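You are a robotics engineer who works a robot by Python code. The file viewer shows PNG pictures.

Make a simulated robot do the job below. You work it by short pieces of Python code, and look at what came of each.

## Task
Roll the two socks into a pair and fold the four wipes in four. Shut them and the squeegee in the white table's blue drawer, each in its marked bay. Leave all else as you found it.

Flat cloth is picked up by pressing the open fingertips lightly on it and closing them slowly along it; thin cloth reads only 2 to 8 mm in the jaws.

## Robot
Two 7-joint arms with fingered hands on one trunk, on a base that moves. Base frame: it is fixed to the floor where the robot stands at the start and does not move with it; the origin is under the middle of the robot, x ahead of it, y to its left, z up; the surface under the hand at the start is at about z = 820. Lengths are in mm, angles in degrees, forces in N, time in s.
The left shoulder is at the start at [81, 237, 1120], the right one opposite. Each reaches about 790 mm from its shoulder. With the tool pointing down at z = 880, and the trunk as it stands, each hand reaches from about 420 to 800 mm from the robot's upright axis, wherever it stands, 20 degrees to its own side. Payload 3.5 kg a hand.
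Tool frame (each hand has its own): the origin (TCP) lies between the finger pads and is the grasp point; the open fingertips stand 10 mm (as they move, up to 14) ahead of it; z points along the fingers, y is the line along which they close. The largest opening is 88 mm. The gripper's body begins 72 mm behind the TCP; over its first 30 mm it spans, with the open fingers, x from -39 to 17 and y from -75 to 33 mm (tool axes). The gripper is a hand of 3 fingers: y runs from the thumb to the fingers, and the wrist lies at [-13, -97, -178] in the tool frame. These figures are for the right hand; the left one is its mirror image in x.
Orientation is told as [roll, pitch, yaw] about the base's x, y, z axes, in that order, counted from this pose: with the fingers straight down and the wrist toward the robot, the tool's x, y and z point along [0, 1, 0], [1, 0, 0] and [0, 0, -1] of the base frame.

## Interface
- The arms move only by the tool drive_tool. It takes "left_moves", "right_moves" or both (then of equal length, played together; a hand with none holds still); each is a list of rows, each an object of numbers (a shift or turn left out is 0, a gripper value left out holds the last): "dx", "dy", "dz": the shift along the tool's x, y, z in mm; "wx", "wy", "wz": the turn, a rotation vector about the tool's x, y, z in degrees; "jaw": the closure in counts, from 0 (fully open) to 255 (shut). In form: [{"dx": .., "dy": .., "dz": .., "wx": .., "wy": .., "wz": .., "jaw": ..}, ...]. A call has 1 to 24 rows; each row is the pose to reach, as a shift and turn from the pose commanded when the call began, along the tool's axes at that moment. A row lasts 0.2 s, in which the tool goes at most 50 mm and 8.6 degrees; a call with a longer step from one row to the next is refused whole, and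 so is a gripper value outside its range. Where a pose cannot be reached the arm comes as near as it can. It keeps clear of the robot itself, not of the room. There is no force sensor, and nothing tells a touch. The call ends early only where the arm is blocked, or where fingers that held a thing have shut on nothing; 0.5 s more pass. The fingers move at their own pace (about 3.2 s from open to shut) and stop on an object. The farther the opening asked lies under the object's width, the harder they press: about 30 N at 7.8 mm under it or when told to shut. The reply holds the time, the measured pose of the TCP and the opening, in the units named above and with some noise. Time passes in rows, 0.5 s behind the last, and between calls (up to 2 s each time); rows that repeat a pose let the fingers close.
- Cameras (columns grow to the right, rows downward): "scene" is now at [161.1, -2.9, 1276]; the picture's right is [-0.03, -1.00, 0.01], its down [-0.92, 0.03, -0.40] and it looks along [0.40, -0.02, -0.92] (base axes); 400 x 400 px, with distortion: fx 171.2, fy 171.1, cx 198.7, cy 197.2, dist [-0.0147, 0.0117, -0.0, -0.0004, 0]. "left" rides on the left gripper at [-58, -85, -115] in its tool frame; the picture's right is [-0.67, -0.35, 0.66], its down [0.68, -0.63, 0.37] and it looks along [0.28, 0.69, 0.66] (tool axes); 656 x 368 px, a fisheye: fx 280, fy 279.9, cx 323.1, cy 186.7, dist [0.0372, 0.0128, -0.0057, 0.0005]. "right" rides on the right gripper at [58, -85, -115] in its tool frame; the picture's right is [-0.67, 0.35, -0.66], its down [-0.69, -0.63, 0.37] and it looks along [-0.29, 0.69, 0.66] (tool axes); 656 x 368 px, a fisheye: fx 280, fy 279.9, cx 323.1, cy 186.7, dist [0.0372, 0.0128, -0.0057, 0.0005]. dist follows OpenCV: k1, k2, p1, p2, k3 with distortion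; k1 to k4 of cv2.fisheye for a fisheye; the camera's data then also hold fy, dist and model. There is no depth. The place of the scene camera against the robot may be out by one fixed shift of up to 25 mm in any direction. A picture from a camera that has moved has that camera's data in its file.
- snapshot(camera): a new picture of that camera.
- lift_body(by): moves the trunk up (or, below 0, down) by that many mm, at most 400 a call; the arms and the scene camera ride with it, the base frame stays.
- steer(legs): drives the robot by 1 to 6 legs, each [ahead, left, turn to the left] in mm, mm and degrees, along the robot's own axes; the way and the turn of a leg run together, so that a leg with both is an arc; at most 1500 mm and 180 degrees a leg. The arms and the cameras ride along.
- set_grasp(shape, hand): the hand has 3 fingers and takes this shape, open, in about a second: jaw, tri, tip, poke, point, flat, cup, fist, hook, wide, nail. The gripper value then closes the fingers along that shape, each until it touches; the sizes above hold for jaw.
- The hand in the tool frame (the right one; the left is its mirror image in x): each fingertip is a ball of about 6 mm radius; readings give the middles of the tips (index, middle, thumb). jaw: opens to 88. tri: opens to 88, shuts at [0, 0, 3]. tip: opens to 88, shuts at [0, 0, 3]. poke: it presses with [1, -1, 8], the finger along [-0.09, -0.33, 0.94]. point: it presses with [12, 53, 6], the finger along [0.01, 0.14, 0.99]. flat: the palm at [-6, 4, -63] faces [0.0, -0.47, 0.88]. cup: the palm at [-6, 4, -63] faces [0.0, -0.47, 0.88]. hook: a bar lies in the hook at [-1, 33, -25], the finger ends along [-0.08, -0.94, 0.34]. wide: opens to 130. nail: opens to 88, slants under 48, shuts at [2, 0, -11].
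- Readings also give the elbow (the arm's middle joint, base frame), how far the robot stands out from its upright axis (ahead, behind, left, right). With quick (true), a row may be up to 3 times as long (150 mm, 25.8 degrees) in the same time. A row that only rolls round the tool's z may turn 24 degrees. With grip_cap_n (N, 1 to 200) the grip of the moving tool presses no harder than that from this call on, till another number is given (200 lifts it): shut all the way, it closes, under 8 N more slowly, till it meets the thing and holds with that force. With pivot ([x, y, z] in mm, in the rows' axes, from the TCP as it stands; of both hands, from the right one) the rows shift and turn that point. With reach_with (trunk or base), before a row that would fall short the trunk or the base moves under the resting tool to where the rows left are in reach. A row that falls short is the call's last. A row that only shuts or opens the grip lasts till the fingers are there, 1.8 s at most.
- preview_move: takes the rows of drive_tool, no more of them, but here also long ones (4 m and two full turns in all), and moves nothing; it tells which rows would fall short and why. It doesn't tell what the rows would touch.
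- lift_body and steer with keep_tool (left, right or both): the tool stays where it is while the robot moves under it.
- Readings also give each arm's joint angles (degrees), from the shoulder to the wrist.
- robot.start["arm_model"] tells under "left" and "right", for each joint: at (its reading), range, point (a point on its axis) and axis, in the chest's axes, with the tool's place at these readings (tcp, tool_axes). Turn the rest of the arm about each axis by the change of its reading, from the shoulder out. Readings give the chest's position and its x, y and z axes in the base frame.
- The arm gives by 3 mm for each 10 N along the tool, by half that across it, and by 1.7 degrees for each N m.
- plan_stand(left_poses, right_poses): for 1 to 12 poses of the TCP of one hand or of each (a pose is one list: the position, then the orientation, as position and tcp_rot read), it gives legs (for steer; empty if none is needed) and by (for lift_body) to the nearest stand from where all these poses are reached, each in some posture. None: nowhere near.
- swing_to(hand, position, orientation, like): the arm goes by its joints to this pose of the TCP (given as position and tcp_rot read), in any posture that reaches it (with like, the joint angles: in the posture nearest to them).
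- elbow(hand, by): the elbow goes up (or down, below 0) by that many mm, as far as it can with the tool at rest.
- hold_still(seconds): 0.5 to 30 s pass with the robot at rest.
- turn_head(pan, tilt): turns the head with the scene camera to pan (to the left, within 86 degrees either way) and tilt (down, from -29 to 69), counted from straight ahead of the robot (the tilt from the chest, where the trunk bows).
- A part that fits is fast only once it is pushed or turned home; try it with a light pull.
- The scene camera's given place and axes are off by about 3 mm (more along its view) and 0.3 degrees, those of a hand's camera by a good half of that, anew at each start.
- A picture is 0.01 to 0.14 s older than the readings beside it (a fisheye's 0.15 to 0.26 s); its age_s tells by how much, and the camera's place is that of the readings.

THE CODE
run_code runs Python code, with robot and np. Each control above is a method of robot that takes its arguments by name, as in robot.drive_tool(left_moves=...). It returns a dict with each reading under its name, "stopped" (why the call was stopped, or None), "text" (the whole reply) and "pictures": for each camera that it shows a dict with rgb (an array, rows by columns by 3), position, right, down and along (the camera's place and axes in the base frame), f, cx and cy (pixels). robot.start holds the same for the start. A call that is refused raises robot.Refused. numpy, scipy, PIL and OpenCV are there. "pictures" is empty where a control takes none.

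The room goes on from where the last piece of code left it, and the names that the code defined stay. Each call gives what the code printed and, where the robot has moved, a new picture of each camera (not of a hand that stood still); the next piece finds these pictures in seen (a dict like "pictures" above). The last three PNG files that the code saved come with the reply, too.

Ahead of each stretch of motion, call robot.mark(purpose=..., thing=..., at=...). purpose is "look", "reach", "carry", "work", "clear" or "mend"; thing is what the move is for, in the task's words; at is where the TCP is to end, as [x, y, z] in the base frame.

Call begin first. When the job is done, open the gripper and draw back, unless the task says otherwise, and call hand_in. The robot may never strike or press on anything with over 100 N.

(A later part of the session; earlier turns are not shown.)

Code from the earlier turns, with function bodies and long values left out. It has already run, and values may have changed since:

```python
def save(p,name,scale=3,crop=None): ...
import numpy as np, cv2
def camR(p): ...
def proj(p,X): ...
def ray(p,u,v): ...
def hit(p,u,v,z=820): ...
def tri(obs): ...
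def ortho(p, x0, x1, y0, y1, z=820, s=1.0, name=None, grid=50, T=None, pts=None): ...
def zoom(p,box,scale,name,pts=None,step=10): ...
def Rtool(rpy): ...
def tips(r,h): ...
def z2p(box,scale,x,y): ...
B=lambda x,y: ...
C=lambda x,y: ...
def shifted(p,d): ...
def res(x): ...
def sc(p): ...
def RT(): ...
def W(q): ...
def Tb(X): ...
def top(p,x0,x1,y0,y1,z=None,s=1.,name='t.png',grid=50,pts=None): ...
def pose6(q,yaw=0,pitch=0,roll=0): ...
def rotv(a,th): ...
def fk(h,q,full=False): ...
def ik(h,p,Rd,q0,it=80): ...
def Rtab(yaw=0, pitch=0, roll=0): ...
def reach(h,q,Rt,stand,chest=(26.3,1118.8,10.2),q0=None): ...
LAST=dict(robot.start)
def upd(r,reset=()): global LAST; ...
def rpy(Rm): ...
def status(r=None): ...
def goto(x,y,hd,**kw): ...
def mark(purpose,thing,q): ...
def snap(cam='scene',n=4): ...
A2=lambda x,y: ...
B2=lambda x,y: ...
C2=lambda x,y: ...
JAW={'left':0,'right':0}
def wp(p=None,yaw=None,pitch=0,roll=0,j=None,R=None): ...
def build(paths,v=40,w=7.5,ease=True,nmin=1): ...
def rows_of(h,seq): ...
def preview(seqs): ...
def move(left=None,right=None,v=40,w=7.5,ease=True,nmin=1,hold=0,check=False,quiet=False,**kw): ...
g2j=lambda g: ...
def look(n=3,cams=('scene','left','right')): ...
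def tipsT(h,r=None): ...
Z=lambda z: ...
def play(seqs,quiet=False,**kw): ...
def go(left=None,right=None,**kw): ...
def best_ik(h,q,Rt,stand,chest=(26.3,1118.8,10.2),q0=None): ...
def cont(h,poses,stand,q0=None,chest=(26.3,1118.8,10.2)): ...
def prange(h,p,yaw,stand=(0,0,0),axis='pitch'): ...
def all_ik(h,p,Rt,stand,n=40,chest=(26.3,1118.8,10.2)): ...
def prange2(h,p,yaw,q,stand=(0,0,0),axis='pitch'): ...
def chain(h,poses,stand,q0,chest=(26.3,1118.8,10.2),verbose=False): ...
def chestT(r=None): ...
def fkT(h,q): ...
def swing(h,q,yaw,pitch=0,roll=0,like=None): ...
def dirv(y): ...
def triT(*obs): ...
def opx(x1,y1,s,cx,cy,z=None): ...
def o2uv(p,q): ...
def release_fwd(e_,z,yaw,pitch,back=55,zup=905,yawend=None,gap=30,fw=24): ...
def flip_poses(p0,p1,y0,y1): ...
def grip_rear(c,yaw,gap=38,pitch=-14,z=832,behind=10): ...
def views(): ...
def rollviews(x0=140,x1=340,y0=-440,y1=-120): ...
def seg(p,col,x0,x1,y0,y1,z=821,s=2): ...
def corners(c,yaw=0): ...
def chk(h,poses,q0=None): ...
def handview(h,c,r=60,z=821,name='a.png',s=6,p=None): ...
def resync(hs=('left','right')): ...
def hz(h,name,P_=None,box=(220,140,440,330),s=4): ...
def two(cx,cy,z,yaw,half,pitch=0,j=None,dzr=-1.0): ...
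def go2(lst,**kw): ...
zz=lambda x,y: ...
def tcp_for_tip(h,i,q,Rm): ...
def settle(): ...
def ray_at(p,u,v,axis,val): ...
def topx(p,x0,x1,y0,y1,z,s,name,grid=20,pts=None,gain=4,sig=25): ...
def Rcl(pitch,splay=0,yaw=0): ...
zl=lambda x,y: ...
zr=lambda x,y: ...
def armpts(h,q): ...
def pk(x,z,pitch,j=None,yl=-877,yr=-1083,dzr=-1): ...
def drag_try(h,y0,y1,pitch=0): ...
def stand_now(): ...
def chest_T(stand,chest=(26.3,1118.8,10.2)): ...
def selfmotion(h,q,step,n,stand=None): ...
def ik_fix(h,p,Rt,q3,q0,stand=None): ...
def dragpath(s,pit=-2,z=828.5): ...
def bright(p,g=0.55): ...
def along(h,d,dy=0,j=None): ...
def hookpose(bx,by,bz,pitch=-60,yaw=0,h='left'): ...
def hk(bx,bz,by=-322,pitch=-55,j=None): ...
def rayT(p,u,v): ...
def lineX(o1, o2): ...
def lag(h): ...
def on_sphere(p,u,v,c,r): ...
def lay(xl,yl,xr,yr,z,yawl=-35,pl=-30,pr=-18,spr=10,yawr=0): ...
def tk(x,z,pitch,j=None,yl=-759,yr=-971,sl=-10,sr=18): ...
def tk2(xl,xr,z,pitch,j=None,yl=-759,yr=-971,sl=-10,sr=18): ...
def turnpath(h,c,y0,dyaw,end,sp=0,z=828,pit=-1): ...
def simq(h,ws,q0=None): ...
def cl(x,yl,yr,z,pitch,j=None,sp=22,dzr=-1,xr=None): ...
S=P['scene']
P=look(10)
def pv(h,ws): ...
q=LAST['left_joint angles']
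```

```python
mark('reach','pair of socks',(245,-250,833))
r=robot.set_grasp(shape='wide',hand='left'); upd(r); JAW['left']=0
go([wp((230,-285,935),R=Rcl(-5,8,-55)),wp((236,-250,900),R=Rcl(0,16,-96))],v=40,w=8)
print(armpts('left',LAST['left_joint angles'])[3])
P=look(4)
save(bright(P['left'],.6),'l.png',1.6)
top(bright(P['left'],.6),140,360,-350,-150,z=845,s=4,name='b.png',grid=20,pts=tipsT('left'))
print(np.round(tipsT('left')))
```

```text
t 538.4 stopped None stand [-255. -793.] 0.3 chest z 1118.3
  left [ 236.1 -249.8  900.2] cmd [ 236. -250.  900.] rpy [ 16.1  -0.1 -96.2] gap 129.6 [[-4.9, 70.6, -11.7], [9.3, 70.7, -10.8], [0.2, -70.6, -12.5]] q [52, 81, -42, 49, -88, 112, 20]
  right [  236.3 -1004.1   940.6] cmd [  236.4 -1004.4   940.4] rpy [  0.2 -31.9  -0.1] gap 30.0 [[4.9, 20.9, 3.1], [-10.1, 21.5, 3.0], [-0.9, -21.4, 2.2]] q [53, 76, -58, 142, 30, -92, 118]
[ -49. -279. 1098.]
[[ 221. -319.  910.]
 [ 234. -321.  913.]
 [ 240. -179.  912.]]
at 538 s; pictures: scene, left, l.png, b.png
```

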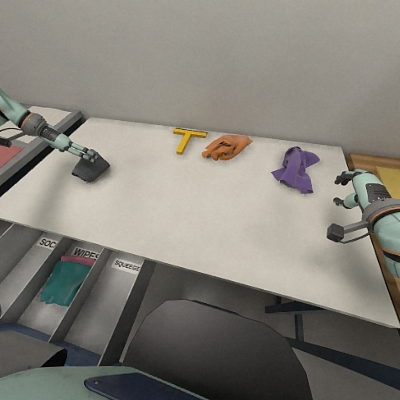

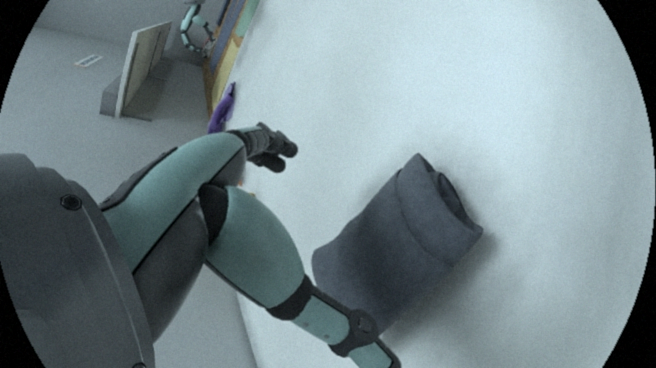

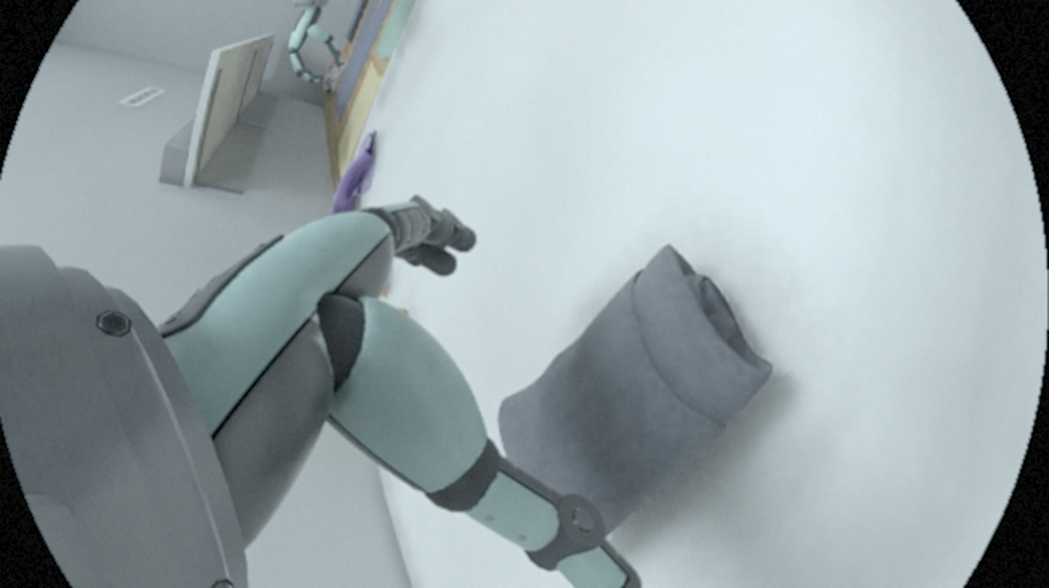

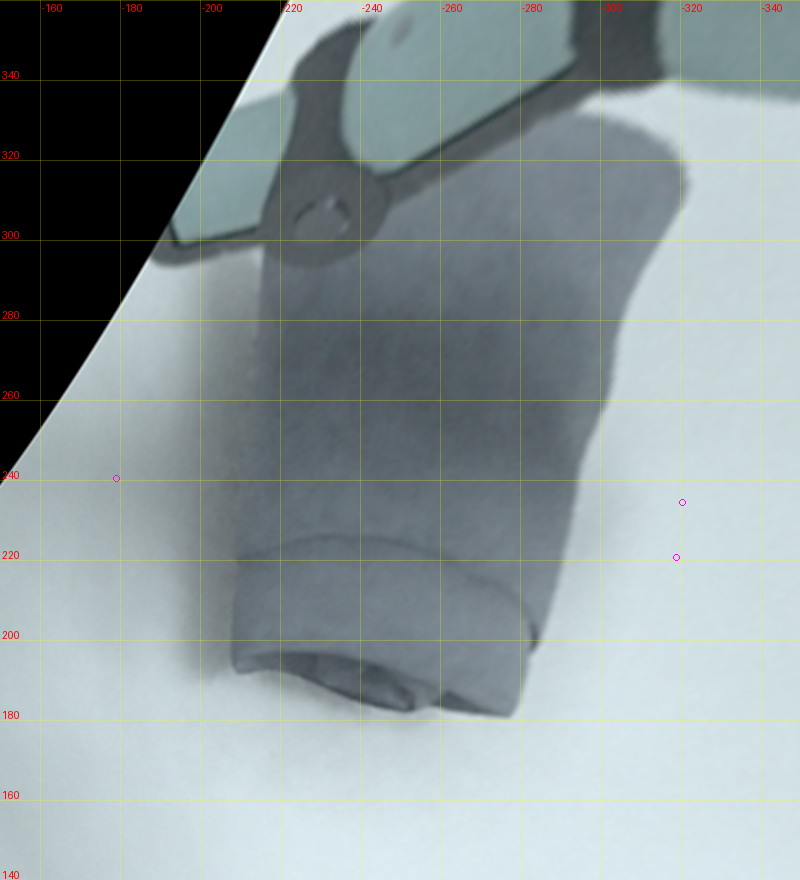

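```python
import inspect
status()
P=look(3)
save(P['scene'],'s.png',2.5); save(P['left'],'l.png',1.6)
print(tipsT('left'))
topx(P['scene'],100,590,-700,-100,835,1.6,'t.png',grid=50)
```

```text
t 538.4 stopped None stand [-255. -793.] 0.3 chest z 1118.3
  left [ 236.1 -249.8  900.2] cmd [ 236. -250.  900.] rpy [ 16.1  -0.1 -96.2] gap 129.6 [[-4.9, 70.6, -11.7], [9.3, 70.7, -10.8], [0.2, -70.6, -12.5]] q [52, 81, -42, 49, -88, 112, 20]
  right [  236.3 -1004.1   940.6] cmd [  236.4 -1004.4   940.4] rpy [  0.2 -31.9  -0.1] gap 30.0 [[4.9, 20.9, 3.1], [-10.1, 21.5, 3.0], [-0.9, -21.4, 2.2]] q [53, 76, -58, 142, 30, -92, 118]
[[ 220.58000307 -319.07594963  910.20547943]
 [ 234.38117101 -320.67042921  913.27881612]
 [ 240.4806598  -179.20349384  912.1419638 ]]
at 538 s; pictures: s.png, l.png, t.png
```

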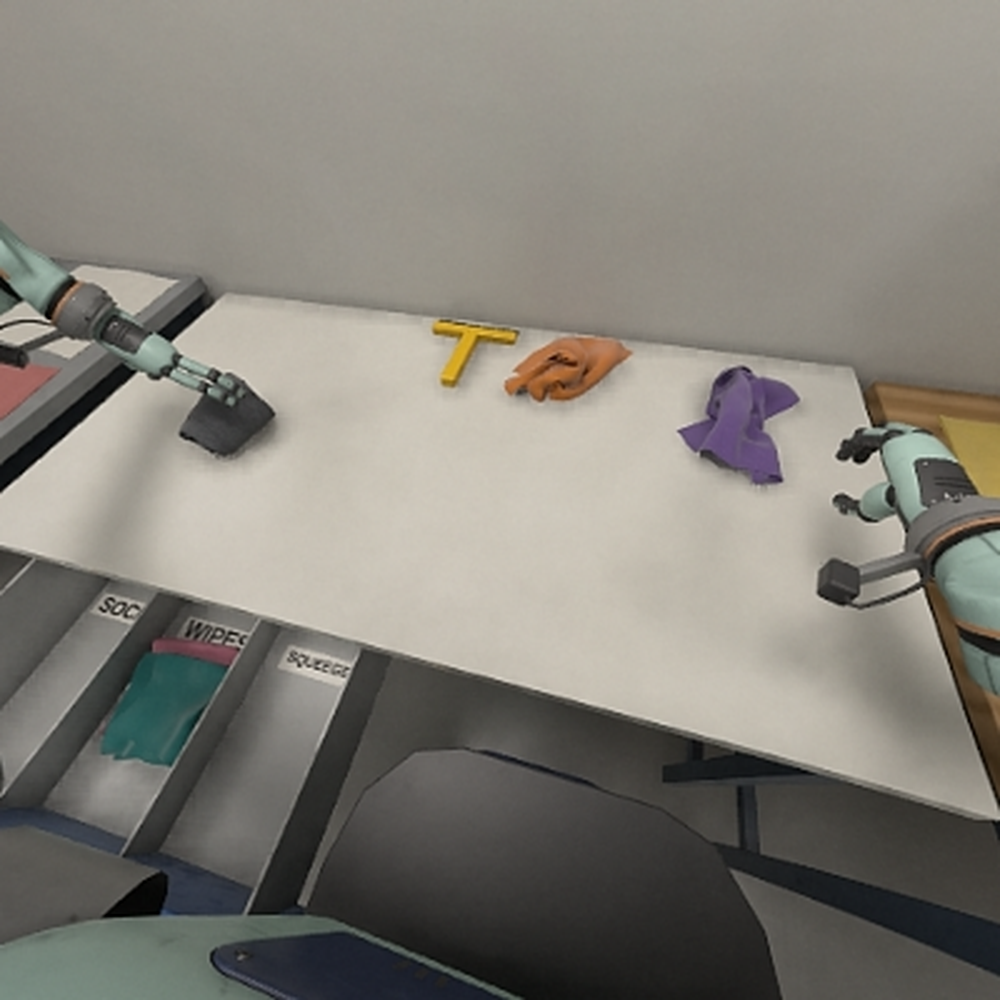

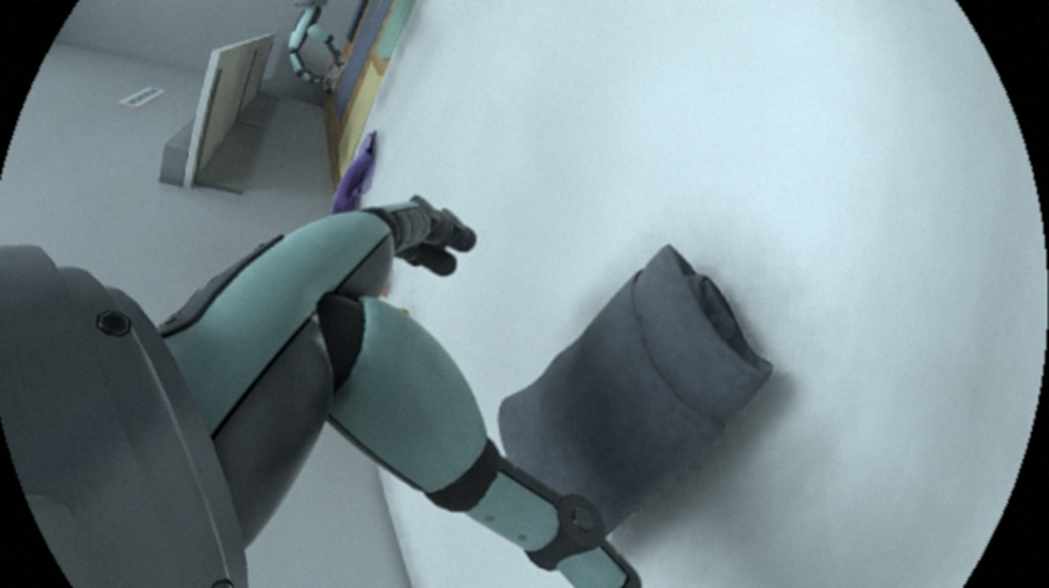

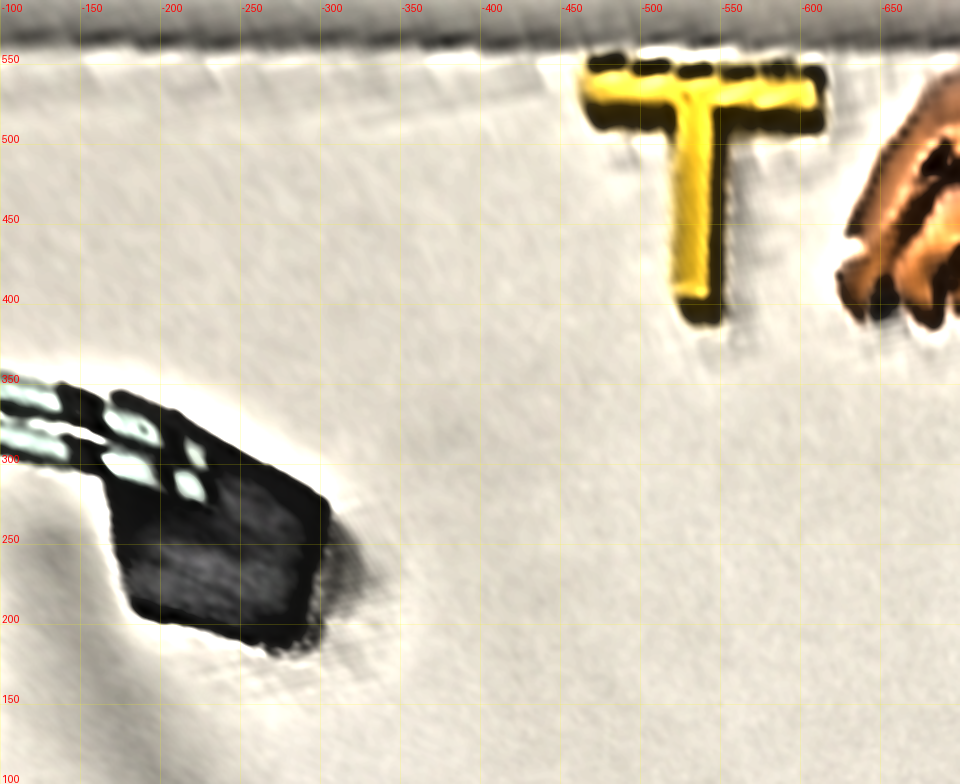

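```python
mark('reach','rolled socks',(245,-252,833))
Rs=Rcl(0,16,-96)
r=go(left=[wp((245,-250,833),R=Rs)],v=30)
print(tipsT('left'))
r=go(left=[wp((245,-250,833),R=Rs,j=160)],hold=1,grip_cap_n=10)
print(tipsT('left'))
P=look(2); save(P['left'],'l.png',1.6); zoom(P['scene'],(40,110,160,230),8,'s.png',step=0)
```

```text
t 539.7 stopped None stand [-255. -793.] 0.3 chest z 1118.3
  left [ 244.7 -249.2  832.8] cmd [ 245. -250.  833.] rpy [ 16.   -0.1 -96.2] gap 129.6 [[-4.9, 70.6, -11.7], [9.3, 70.7, -10.8], [0.2, -70.6, -12.5]] q [52, 72, -44, 38, -89, 109, 14]
  right [  236.4 -1004.1   940.6] cmd [  236.4 -1004.4   940.4] rpy [  0.2 -31.9  -0.1] gap 30.0 [[4.9, 20.9, 3.1], [-10.1, 21.5, 3.0], [-0.9, -21.4, 2.2]] q [53, 76, -58, 142, 30, -92, 118]
[[ 229.22600358 -318.48353476  842.81934391]
 [ 243.03247822 -320.07863341  845.86842872]
 [ 249.13043933 -178.61150384  844.7476601 ]]
t 545.4 stopped None stand [-255. -793.] 0.3 chest z 1118.3
  left [ 245.  -249.2  833. ] cmd [ 245. -250.  833.] rpy [ 16.   -0.1 -96.2] gap 33.4 [[-3.9, 21.8, 3.5], [9.3, 23.4, 2.7], [-1.4, -19.6, 2.0]] q [52, 73, -44, 38, -89, 109, 14]
  right [  236.5 -1004.1   940.5] cmd [  236.4 -1004.4   940.4] rpy [  0.2 -31.9  -0.1] gap 30.0 [[4.9, 20.9, 3.1], [-10.1, 21.5, 3.0], [-0.9, -21.4, 2.2]] q [53, 76, -58, 142, 30, -92, 118]
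[[ 239.83323213 -270.59657177  828.5986533 ]
 [ 252.05648207 -273.52611506  833.00886156]
 [ 246.28286071 -229.64997316  830.65737939]]
at 546 s; pictures: scene, left, l.png, s.png
```

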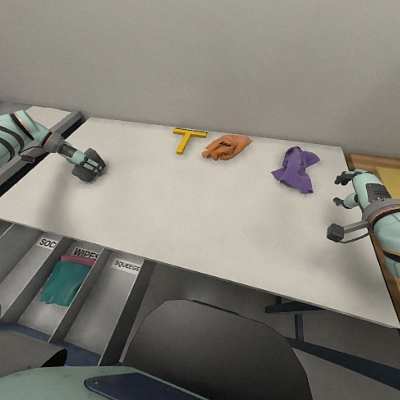

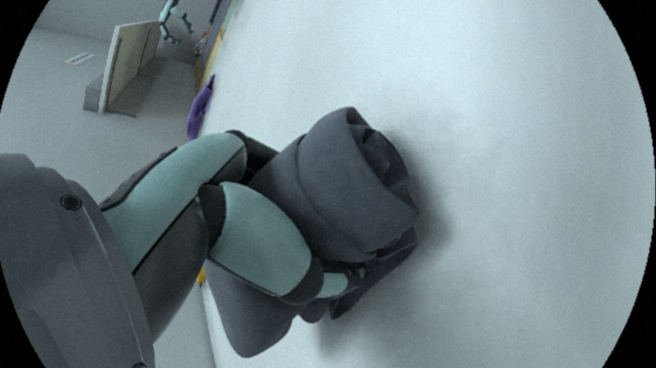

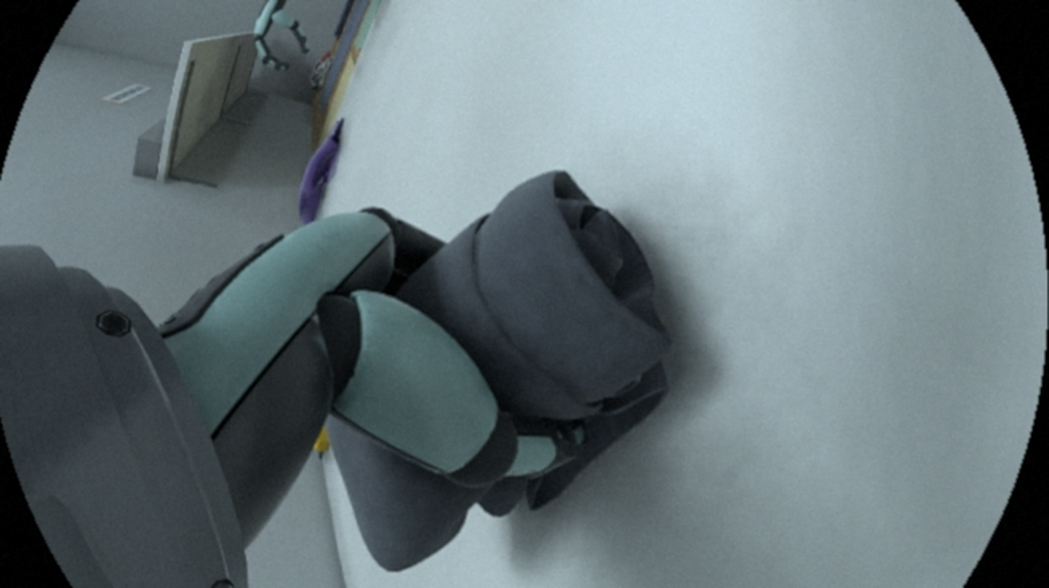

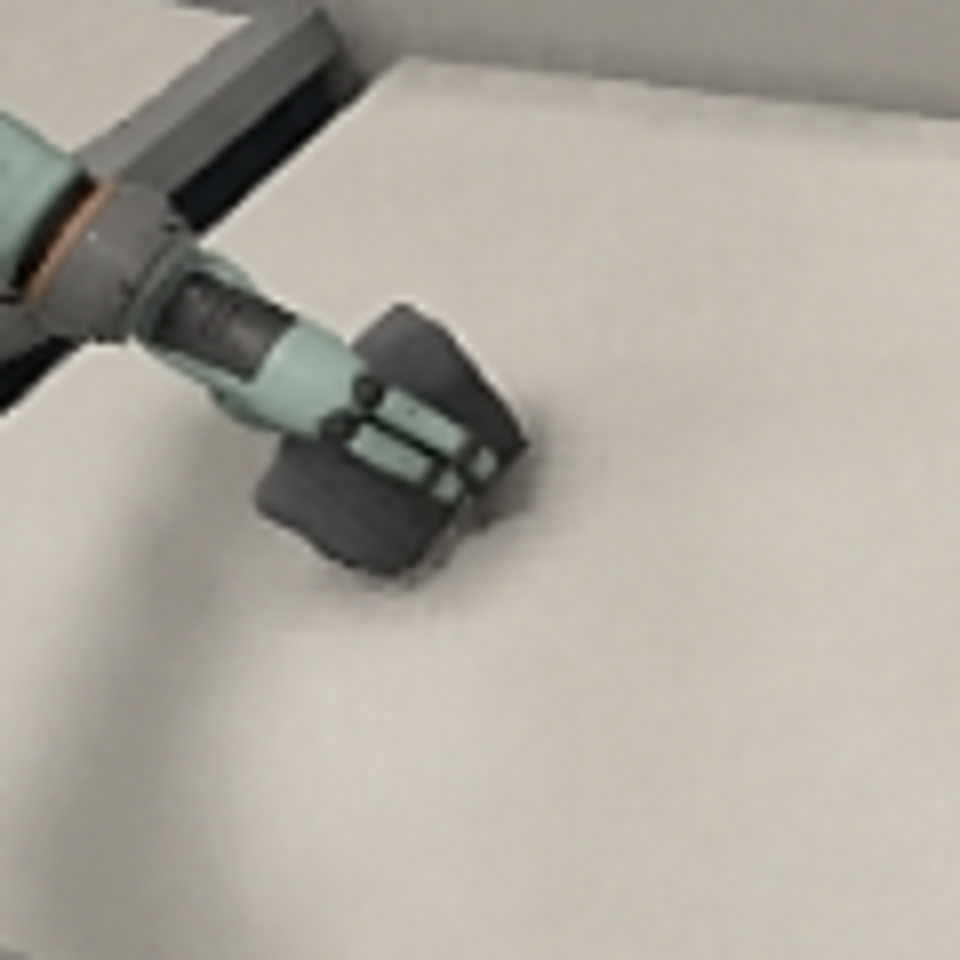

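```python
mark('carry','rolled socks',(-120,-150,700))
Rb=Rcl(22,16,-90)
print(pv('left',[wp((235,-245,920),R=Rs),wp((50,-200,940),R=Rcl(10,16,-93)),wp((-110,-150,890),R=Rb)]))
r=go(left=[wp((235,-245,925),R=Rs)],v=30)
P=look(2); save(P['left'],'l.png',1.6); zoom(P['scene'],(20,90,160,230),7,'s.png',step=0); save(P['right'],'r.png',1.6)
```

```text
every row is in reach
t 547.4 stopped None stand [-255. -793.] 0.3 chest z 1118.3
  left [ 235.2 -244.3  925.1] cmd [ 235. -245.  925.] rpy [ 16.    0.  -96.2] gap 33.6 [[-4.8, 21.9, 2.6], [9.5, 23.3, 2.7], [0.3, -22.3, 2.5]] q [55, 83, -44, 48, -88, 115, 19]
  right [  236.4 -1004.    940.5] cmd [  236.4 -1004.4   940.4] rpy [  0.2 -31.9  -0.1] gap 30.0 [[4.9, 20.9, 3.1], [-10.1, 21.5, 3.0], [-0.9, -21.4, 2.2]] q [53, 76, -58, 142, 30, -92, 118]
at 549 s; pictures: scene, left, l.png, s.png, r.png
```

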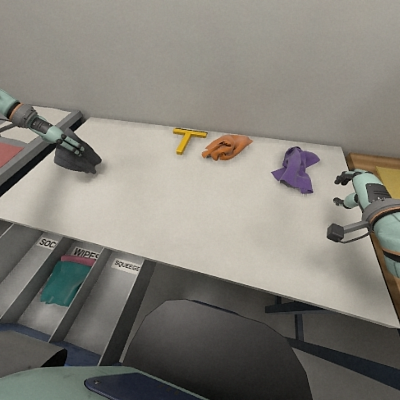

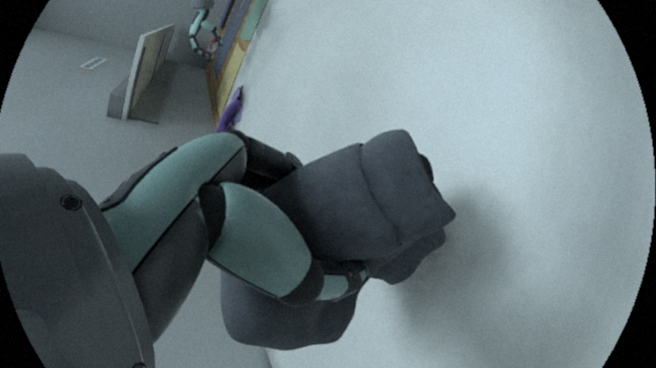

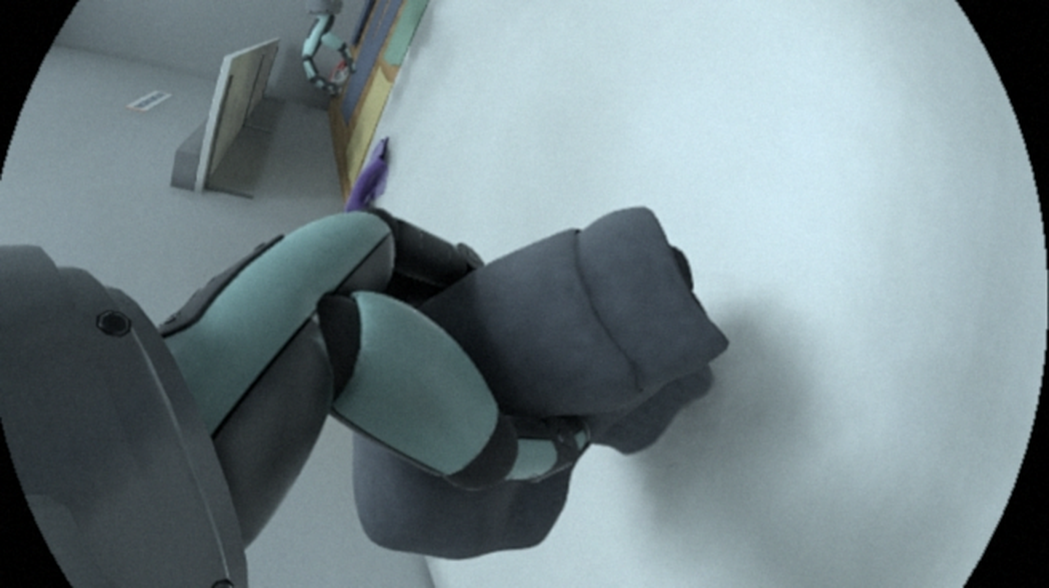

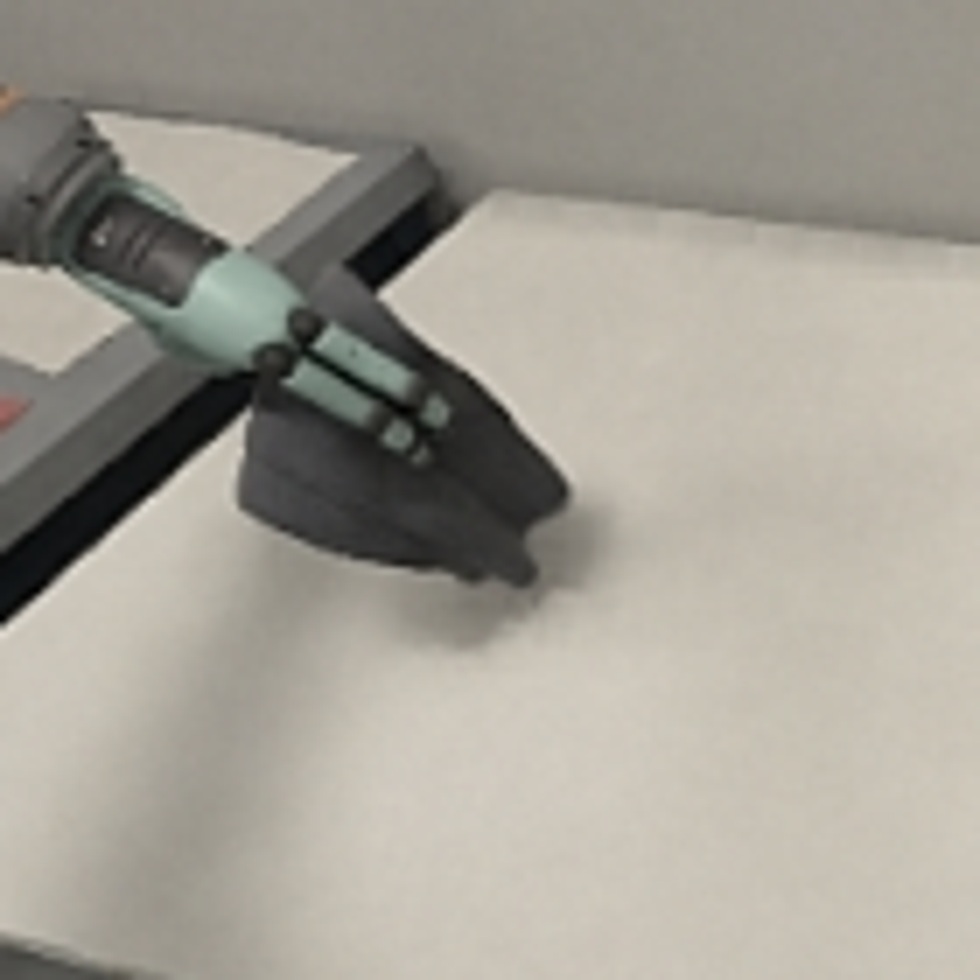

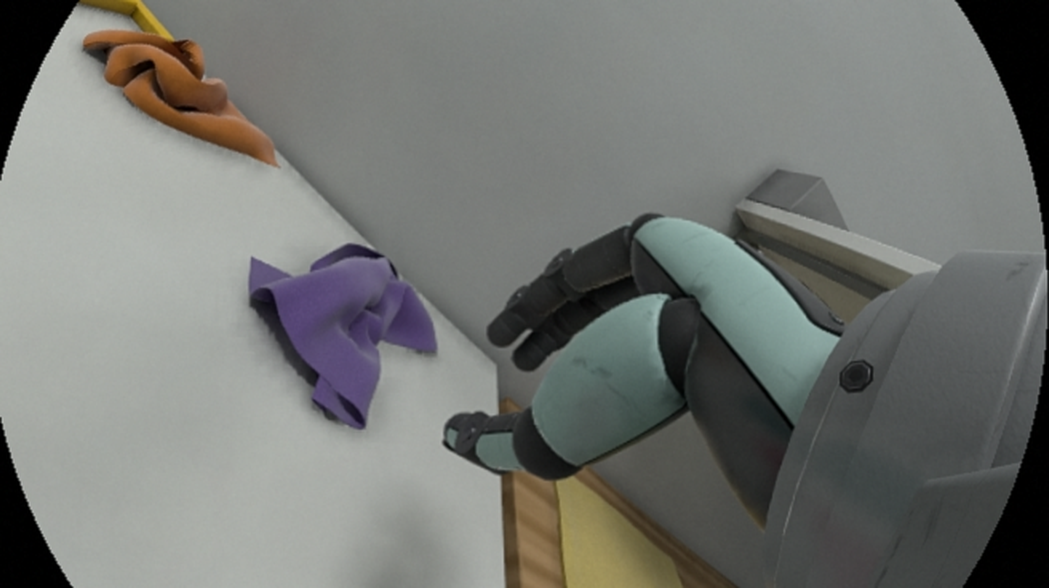

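```python
print(triT((P['scene'],95.2,173),(P['left'],445,232)))
print(triT((P['scene'],87,172),(P['left'],398,283)))
print(triT((P['scene'],55,161),(P['left'],455,213)))
for u,v in[(95.2,173),(100.7,160.5),(87,172)]:
    print([rayT(P['scene'],u,v,z) for z in (830,850,870,890)])
# hand body corners in table frame for the final pose
def body(p,Rm,h='left'):
    s=-1 if h=='left' else 1
    pts=np.array([[39*-s,-75,-72],[17*s,-75,-72],[39*-s,33,-72],[17*s,33,-72],[58*s,-85,-115],[-13*s,-97,-178],[0,-57,-30],[0,62,-30]],float)
    return np.round(np.array(p)+pts@Rm.T)
print(body((-120,-160,695),Rb))
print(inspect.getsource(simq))
```

```text
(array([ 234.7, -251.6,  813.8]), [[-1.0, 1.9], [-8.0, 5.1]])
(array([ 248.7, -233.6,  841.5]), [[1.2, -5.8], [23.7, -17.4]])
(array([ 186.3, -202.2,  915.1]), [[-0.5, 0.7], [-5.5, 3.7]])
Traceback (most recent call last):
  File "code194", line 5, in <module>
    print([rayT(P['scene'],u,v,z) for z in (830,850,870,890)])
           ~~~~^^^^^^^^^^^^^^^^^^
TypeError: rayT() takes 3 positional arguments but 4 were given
at 549 s; pictures: none, as the robot has not moved
```

```python
for u,v in[(95.2,173),(100.7,160.5),(87,172)]:
    print([ray_at(P['scene'],u,v,2,z) for z in (830,850,870,890)])
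def body(p,Rm,h='left'):
    s=-1 if h=='left' else 1
    pts=np.array([[39*-s,-75,-72],[17*s,-75,-72],[39*-s,33,-72],[17*s,33,-72],[58*s,-85,-115],[-13*s,-97,-178],[0,-57,-30],[0,62,-30]],float)
    return np.round(np.array(p)+pts@Rm.T)
print(body((-120,-160,695),Rb))
```

```text
[array([ 233., -268.,  830.]), array([ 218., -290.,  850.]), array([ 204., -313.,  870.]), array([ 190., -335.,  890.])]
[array([ 296., -249.,  830.]), array([ 279., -273.,  850.]), array([ 262., -296.,  870.]), array([ 245., -319.,  890.])]
[array([ 230., -234.,  830.]), array([ 216., -258.,  850.]), array([ 202., -282.,  870.]), array([ 188., -306.,  890.])]
[[-102. -120.  797.]
 [-156. -115.  783.]
 [-102. -221.  757.]
 [-156. -215.  742.]
 [-207. -117.  815.]
 [-157. -136.  893.]
 [-128. -118.  743.]
 [-128. -228.  699.]]
at 549 s; pictures: none, as the robot has not moved
```

```python
r=go(left=[wp((50,-190,945),R=Rcl(10,16,-93)),wp((-105,-130,890),R=Rb),wp((-110,-126,790),R=Rb)],v=36)
P=look(2); save(P['left'],'l.png',1.6); zoom(bright(P['scene']),(0,180,140,340),6,'s.png',step=0)
```

```text
t 552.2 stopped None stand [-255. -793.] 0.3 chest z 1118.3
  left [-110.7 -125.5  789.4] cmd [-110. -126.  790.] rpy [ 16.1  22.1 -90.1] gap 33.6 [[-4.8, 21.9, 2.6], [9.5, 23.3, 2.7], [0.3, -22.3, 2.5]] q [22, 117, -97, 86, -2, 53, -28]
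  right [  236.4 -1004.1   940.6] cmd [  236.4 -1004.4   940.4] rpy [  0.2 -31.9  -0.1] gap 30.0 [[4.9, 20.9, 3.1], [-10.1, 21.5, 3.0], [-0.9, -21.4, 2.2]] q [53, 76, -58, 142, 30, -92, 118]
at 553 s; pictures: scene, left, l.png, s.png
```

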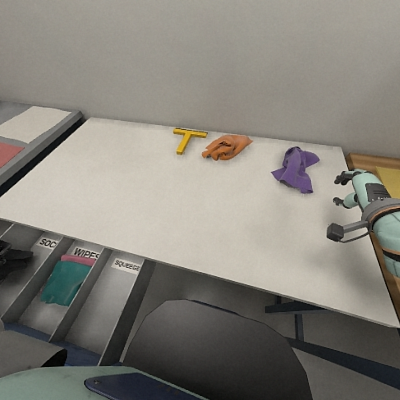

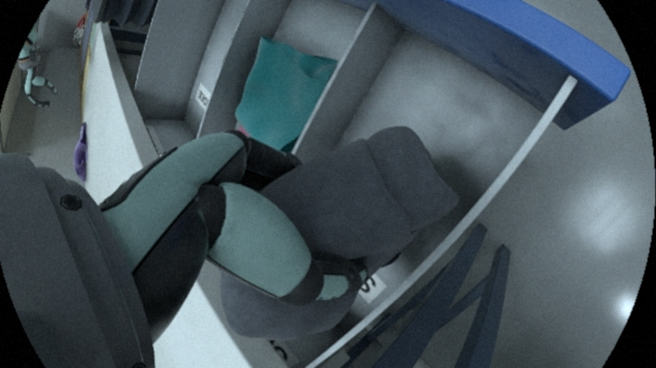

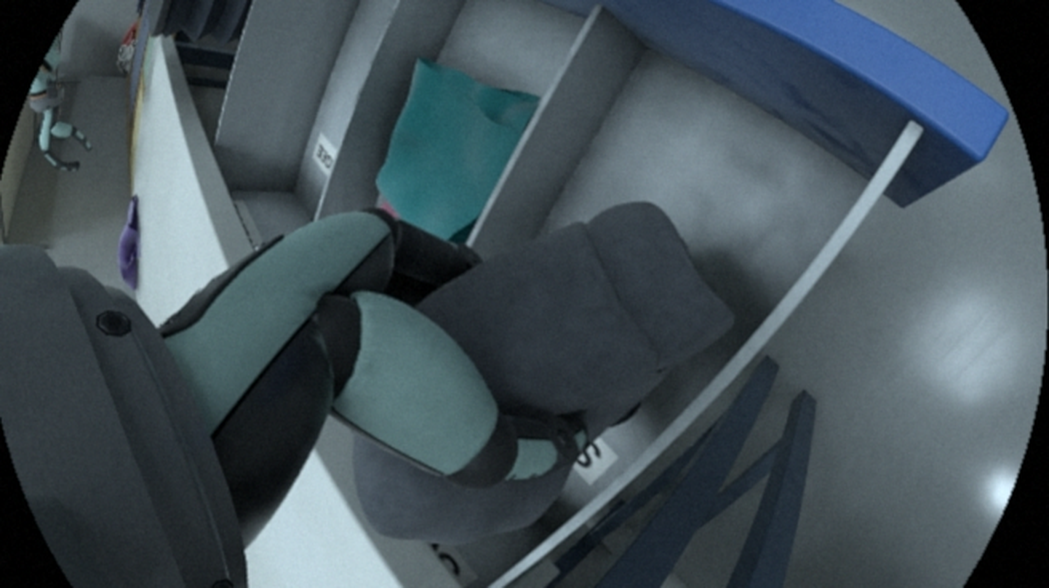

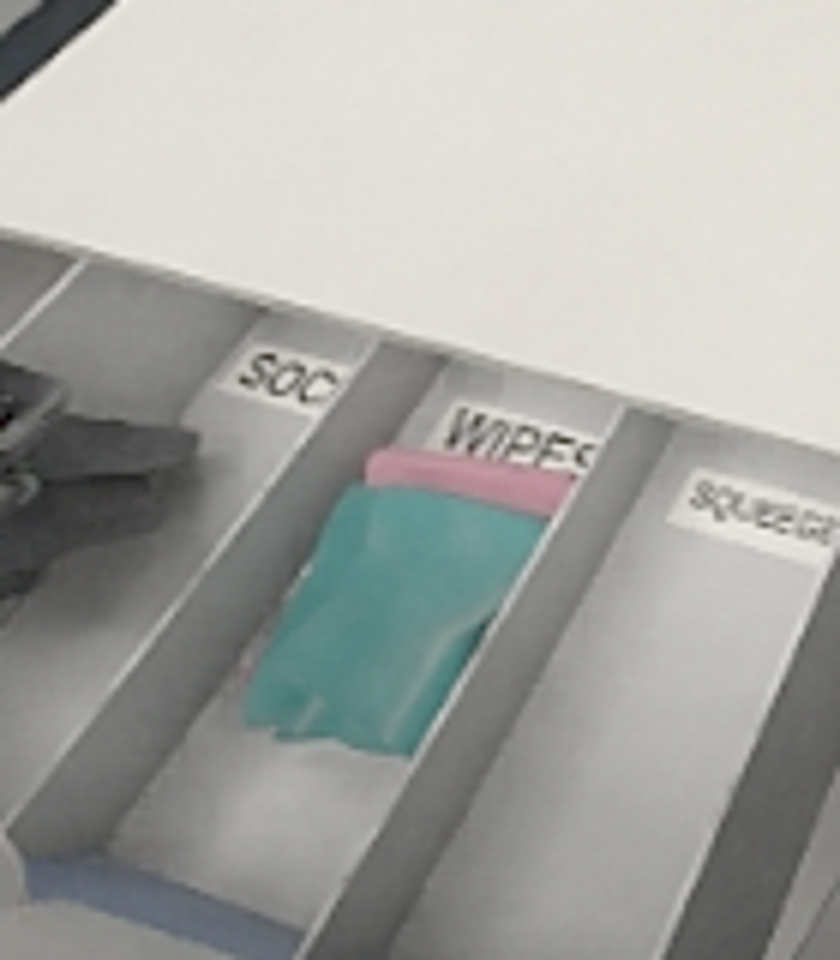

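```python
for u,v in[(32.5,254),(26,262)]:
    print([ray_at(P['scene'],u,v,2,z) for z in (680,700,720)])
r=go(left=[wp((-110,-128,762),R=Rb),wp((-110,-146,738),R=Rb),wp((-110,-166,712),R=Rcl(18,16,-90))],v=14)
P=look(2); save(bright(P['left'],.7),'l.png',1.6); zoom(bright(P['scene']),(0,200,120,340),7,'s.png',step=0)
```

```text
[array([ -64., -113.,  680.]), array([ -64., -135.,  700.]), array([ -65., -157.,  720.])]
[array([ -92., -113.,  680.]), array([ -92., -135.,  700.]), array([ -91., -157.,  720.])]
t 554.8 stopped None stand [-255. -793.] 0.3 chest z 1118.3
  left [-110.  -165.2  712.1] cmd [-110. -166.  712.] rpy [ 16.   18.1 -90.1] gap 33.1 [[-4.8, 21.9, 2.6], [8.7, 21.7, 2.4], [0.3, -22.3, 2.5]] q [20, 106, -97, 85, 5, 48, -31]
  right [  236.3 -1003.6   940.7] cmd [  236.4 -1004.4   940.4] rpy [  0.2 -31.9  -0. ] gap 30.0 [[4.9, 20.9, 3.1], [-10.1, 21.5, 3.0], [-0.9, -21.4, 2.2]] q [53, 76, -58, 142, 30, -92, 118]
at 555 s; pictures: scene, left, l.png, s.png
```

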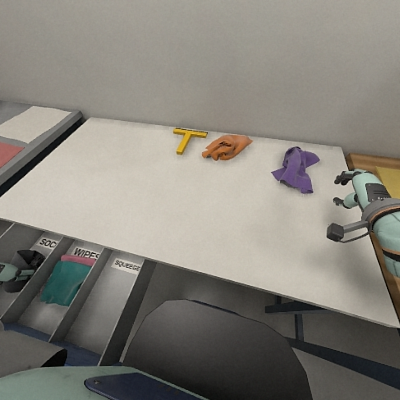

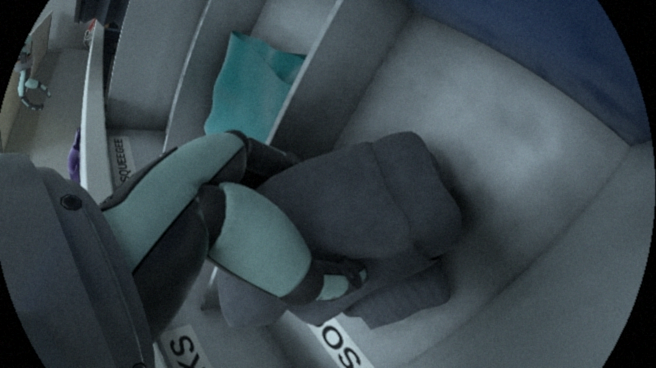

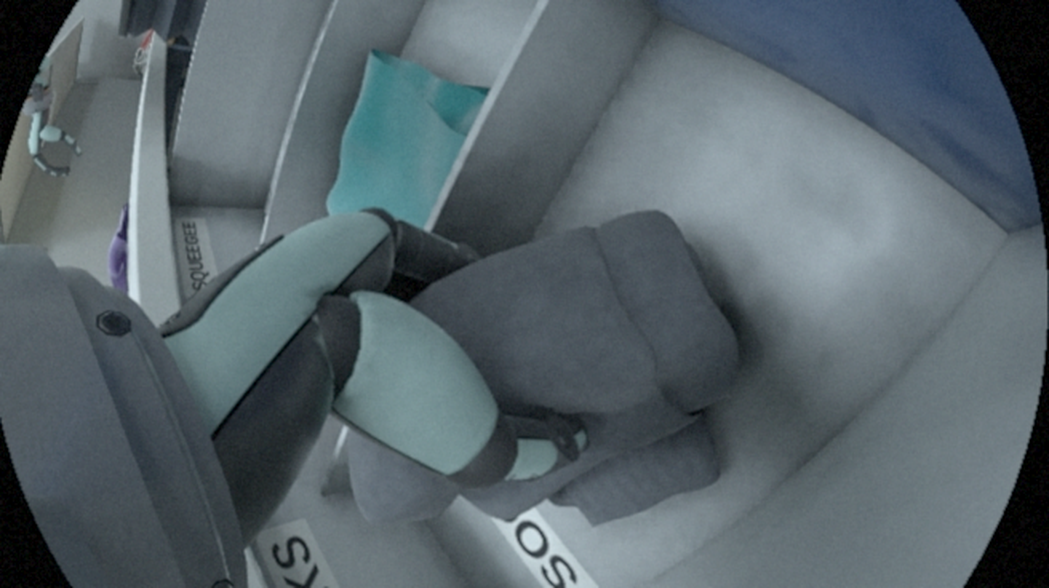

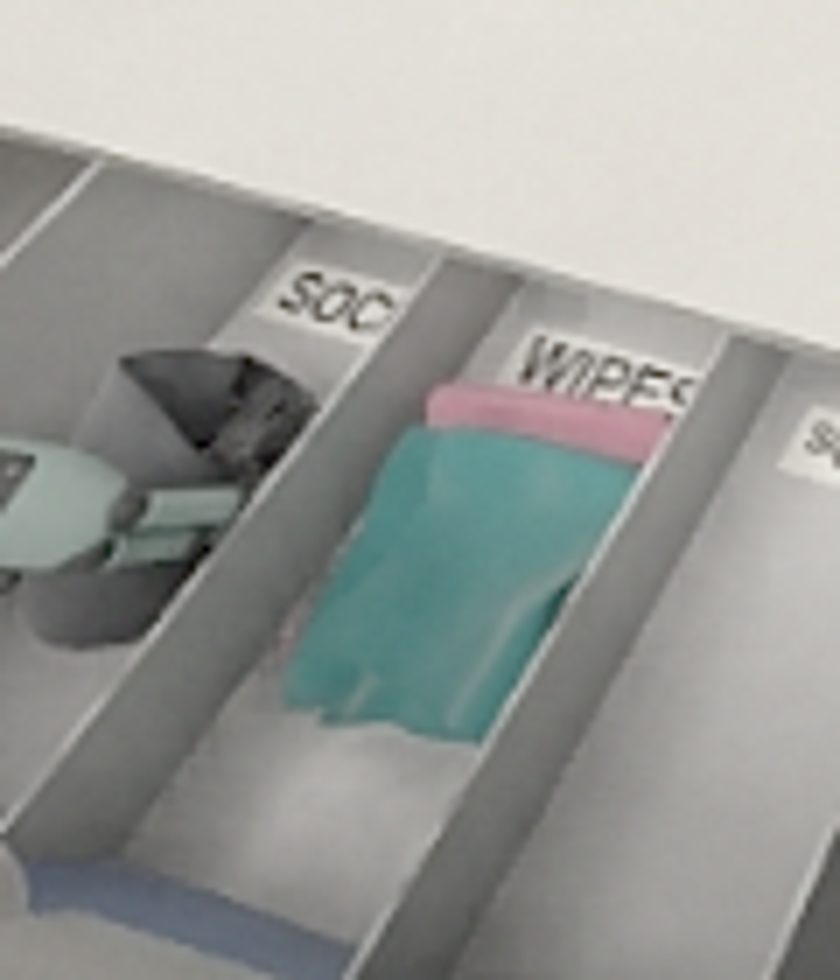

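```python
Rc_=Rcl(12,16,-90)
print(body((-110,-157,703),Rc_))
r=go(left=[wp((-110,-157,704),R=Rc_)],v=10,quiet=True)
mark('clear','rolled socks',(-110,-150,860))
r=go(left=[wp((-110,-155,706),R=Rc_,j=90)],hold=1,grip_cap_n=200)
r=go(left=[wp((-112,-152,735),R=Rc_,j=70),wp((-116,-150,790),R=Rcl(12,16,-90),j=50),wp((-110,-170,865),R=Rcl(10,16,-90),j=50)],v=24)
P=look(2); save(bright(P['left'],.7),'l.png',1.6); zoom(bright(P['scene']),(0,200,120,340),7,'s.png',step=0)
```

```text
[[ -92. -100.  797.]
 [-146.  -97.  782.]
 [ -92. -206.  774.]
 [-146. -203.  759.]
 [-197.  -94.  813.]
 [-147.  -98.  894.]
 [-118. -107.  743.]
 [-118. -224.  718.]]
t 559.0 stopped None stand [-255. -793.] 0.3 chest z 1118.3
  left [-110.8 -154.6  705.7] cmd [-110. -155.  706.] rpy [ 15.9  12.2 -90. ] gap 84.0 [[-4.8, 47.3, 3.7], [8.8, 48.0, 2.9], [0.0, -50.0, 2.1]] q [20, 101, -97, 74, 0, 62, -32]
  right [  236.4 -1003.8   940.6] cmd [  236.4 -1004.4   940.4] rpy [  0.2 -31.9  -0. ] gap 30.0 [[4.9, 20.9, 3.1], [-10.1, 21.5, 3.0], [-0.9, -21.4, 2.2]] q [53, 76, -58, 142, 30, -92, 118]
t 561.5 stopped None stand [-255. -793.] 0.3 chest z 1118.3
  left [-110.4 -169.9  865.2] cmd [-110. -170.  865.] rpy [ 15.9  10.3 -90. ] gap 99.1 [[-4.8, 54.0, -0.1], [10.2, 57.7, -1.0], [0.4, -58.6, -2.8]] q [19, 128, -92, 92, -10, 73, -28]
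  right [  236.4 -1004.1   940.5] cmd [  236.4 -1004.4   940.4] rpy [  0.2 -31.9  -0.1] gap 30.0 [[4.9, 20.9, 3.1], [-10.1, 21.5, 3.0], [-0.9, -21.4, 2.2]] q [53, 76, -58, 142, 30, -92, 118]
at 561 s; pictures: scene, left, l.png, s.png
```

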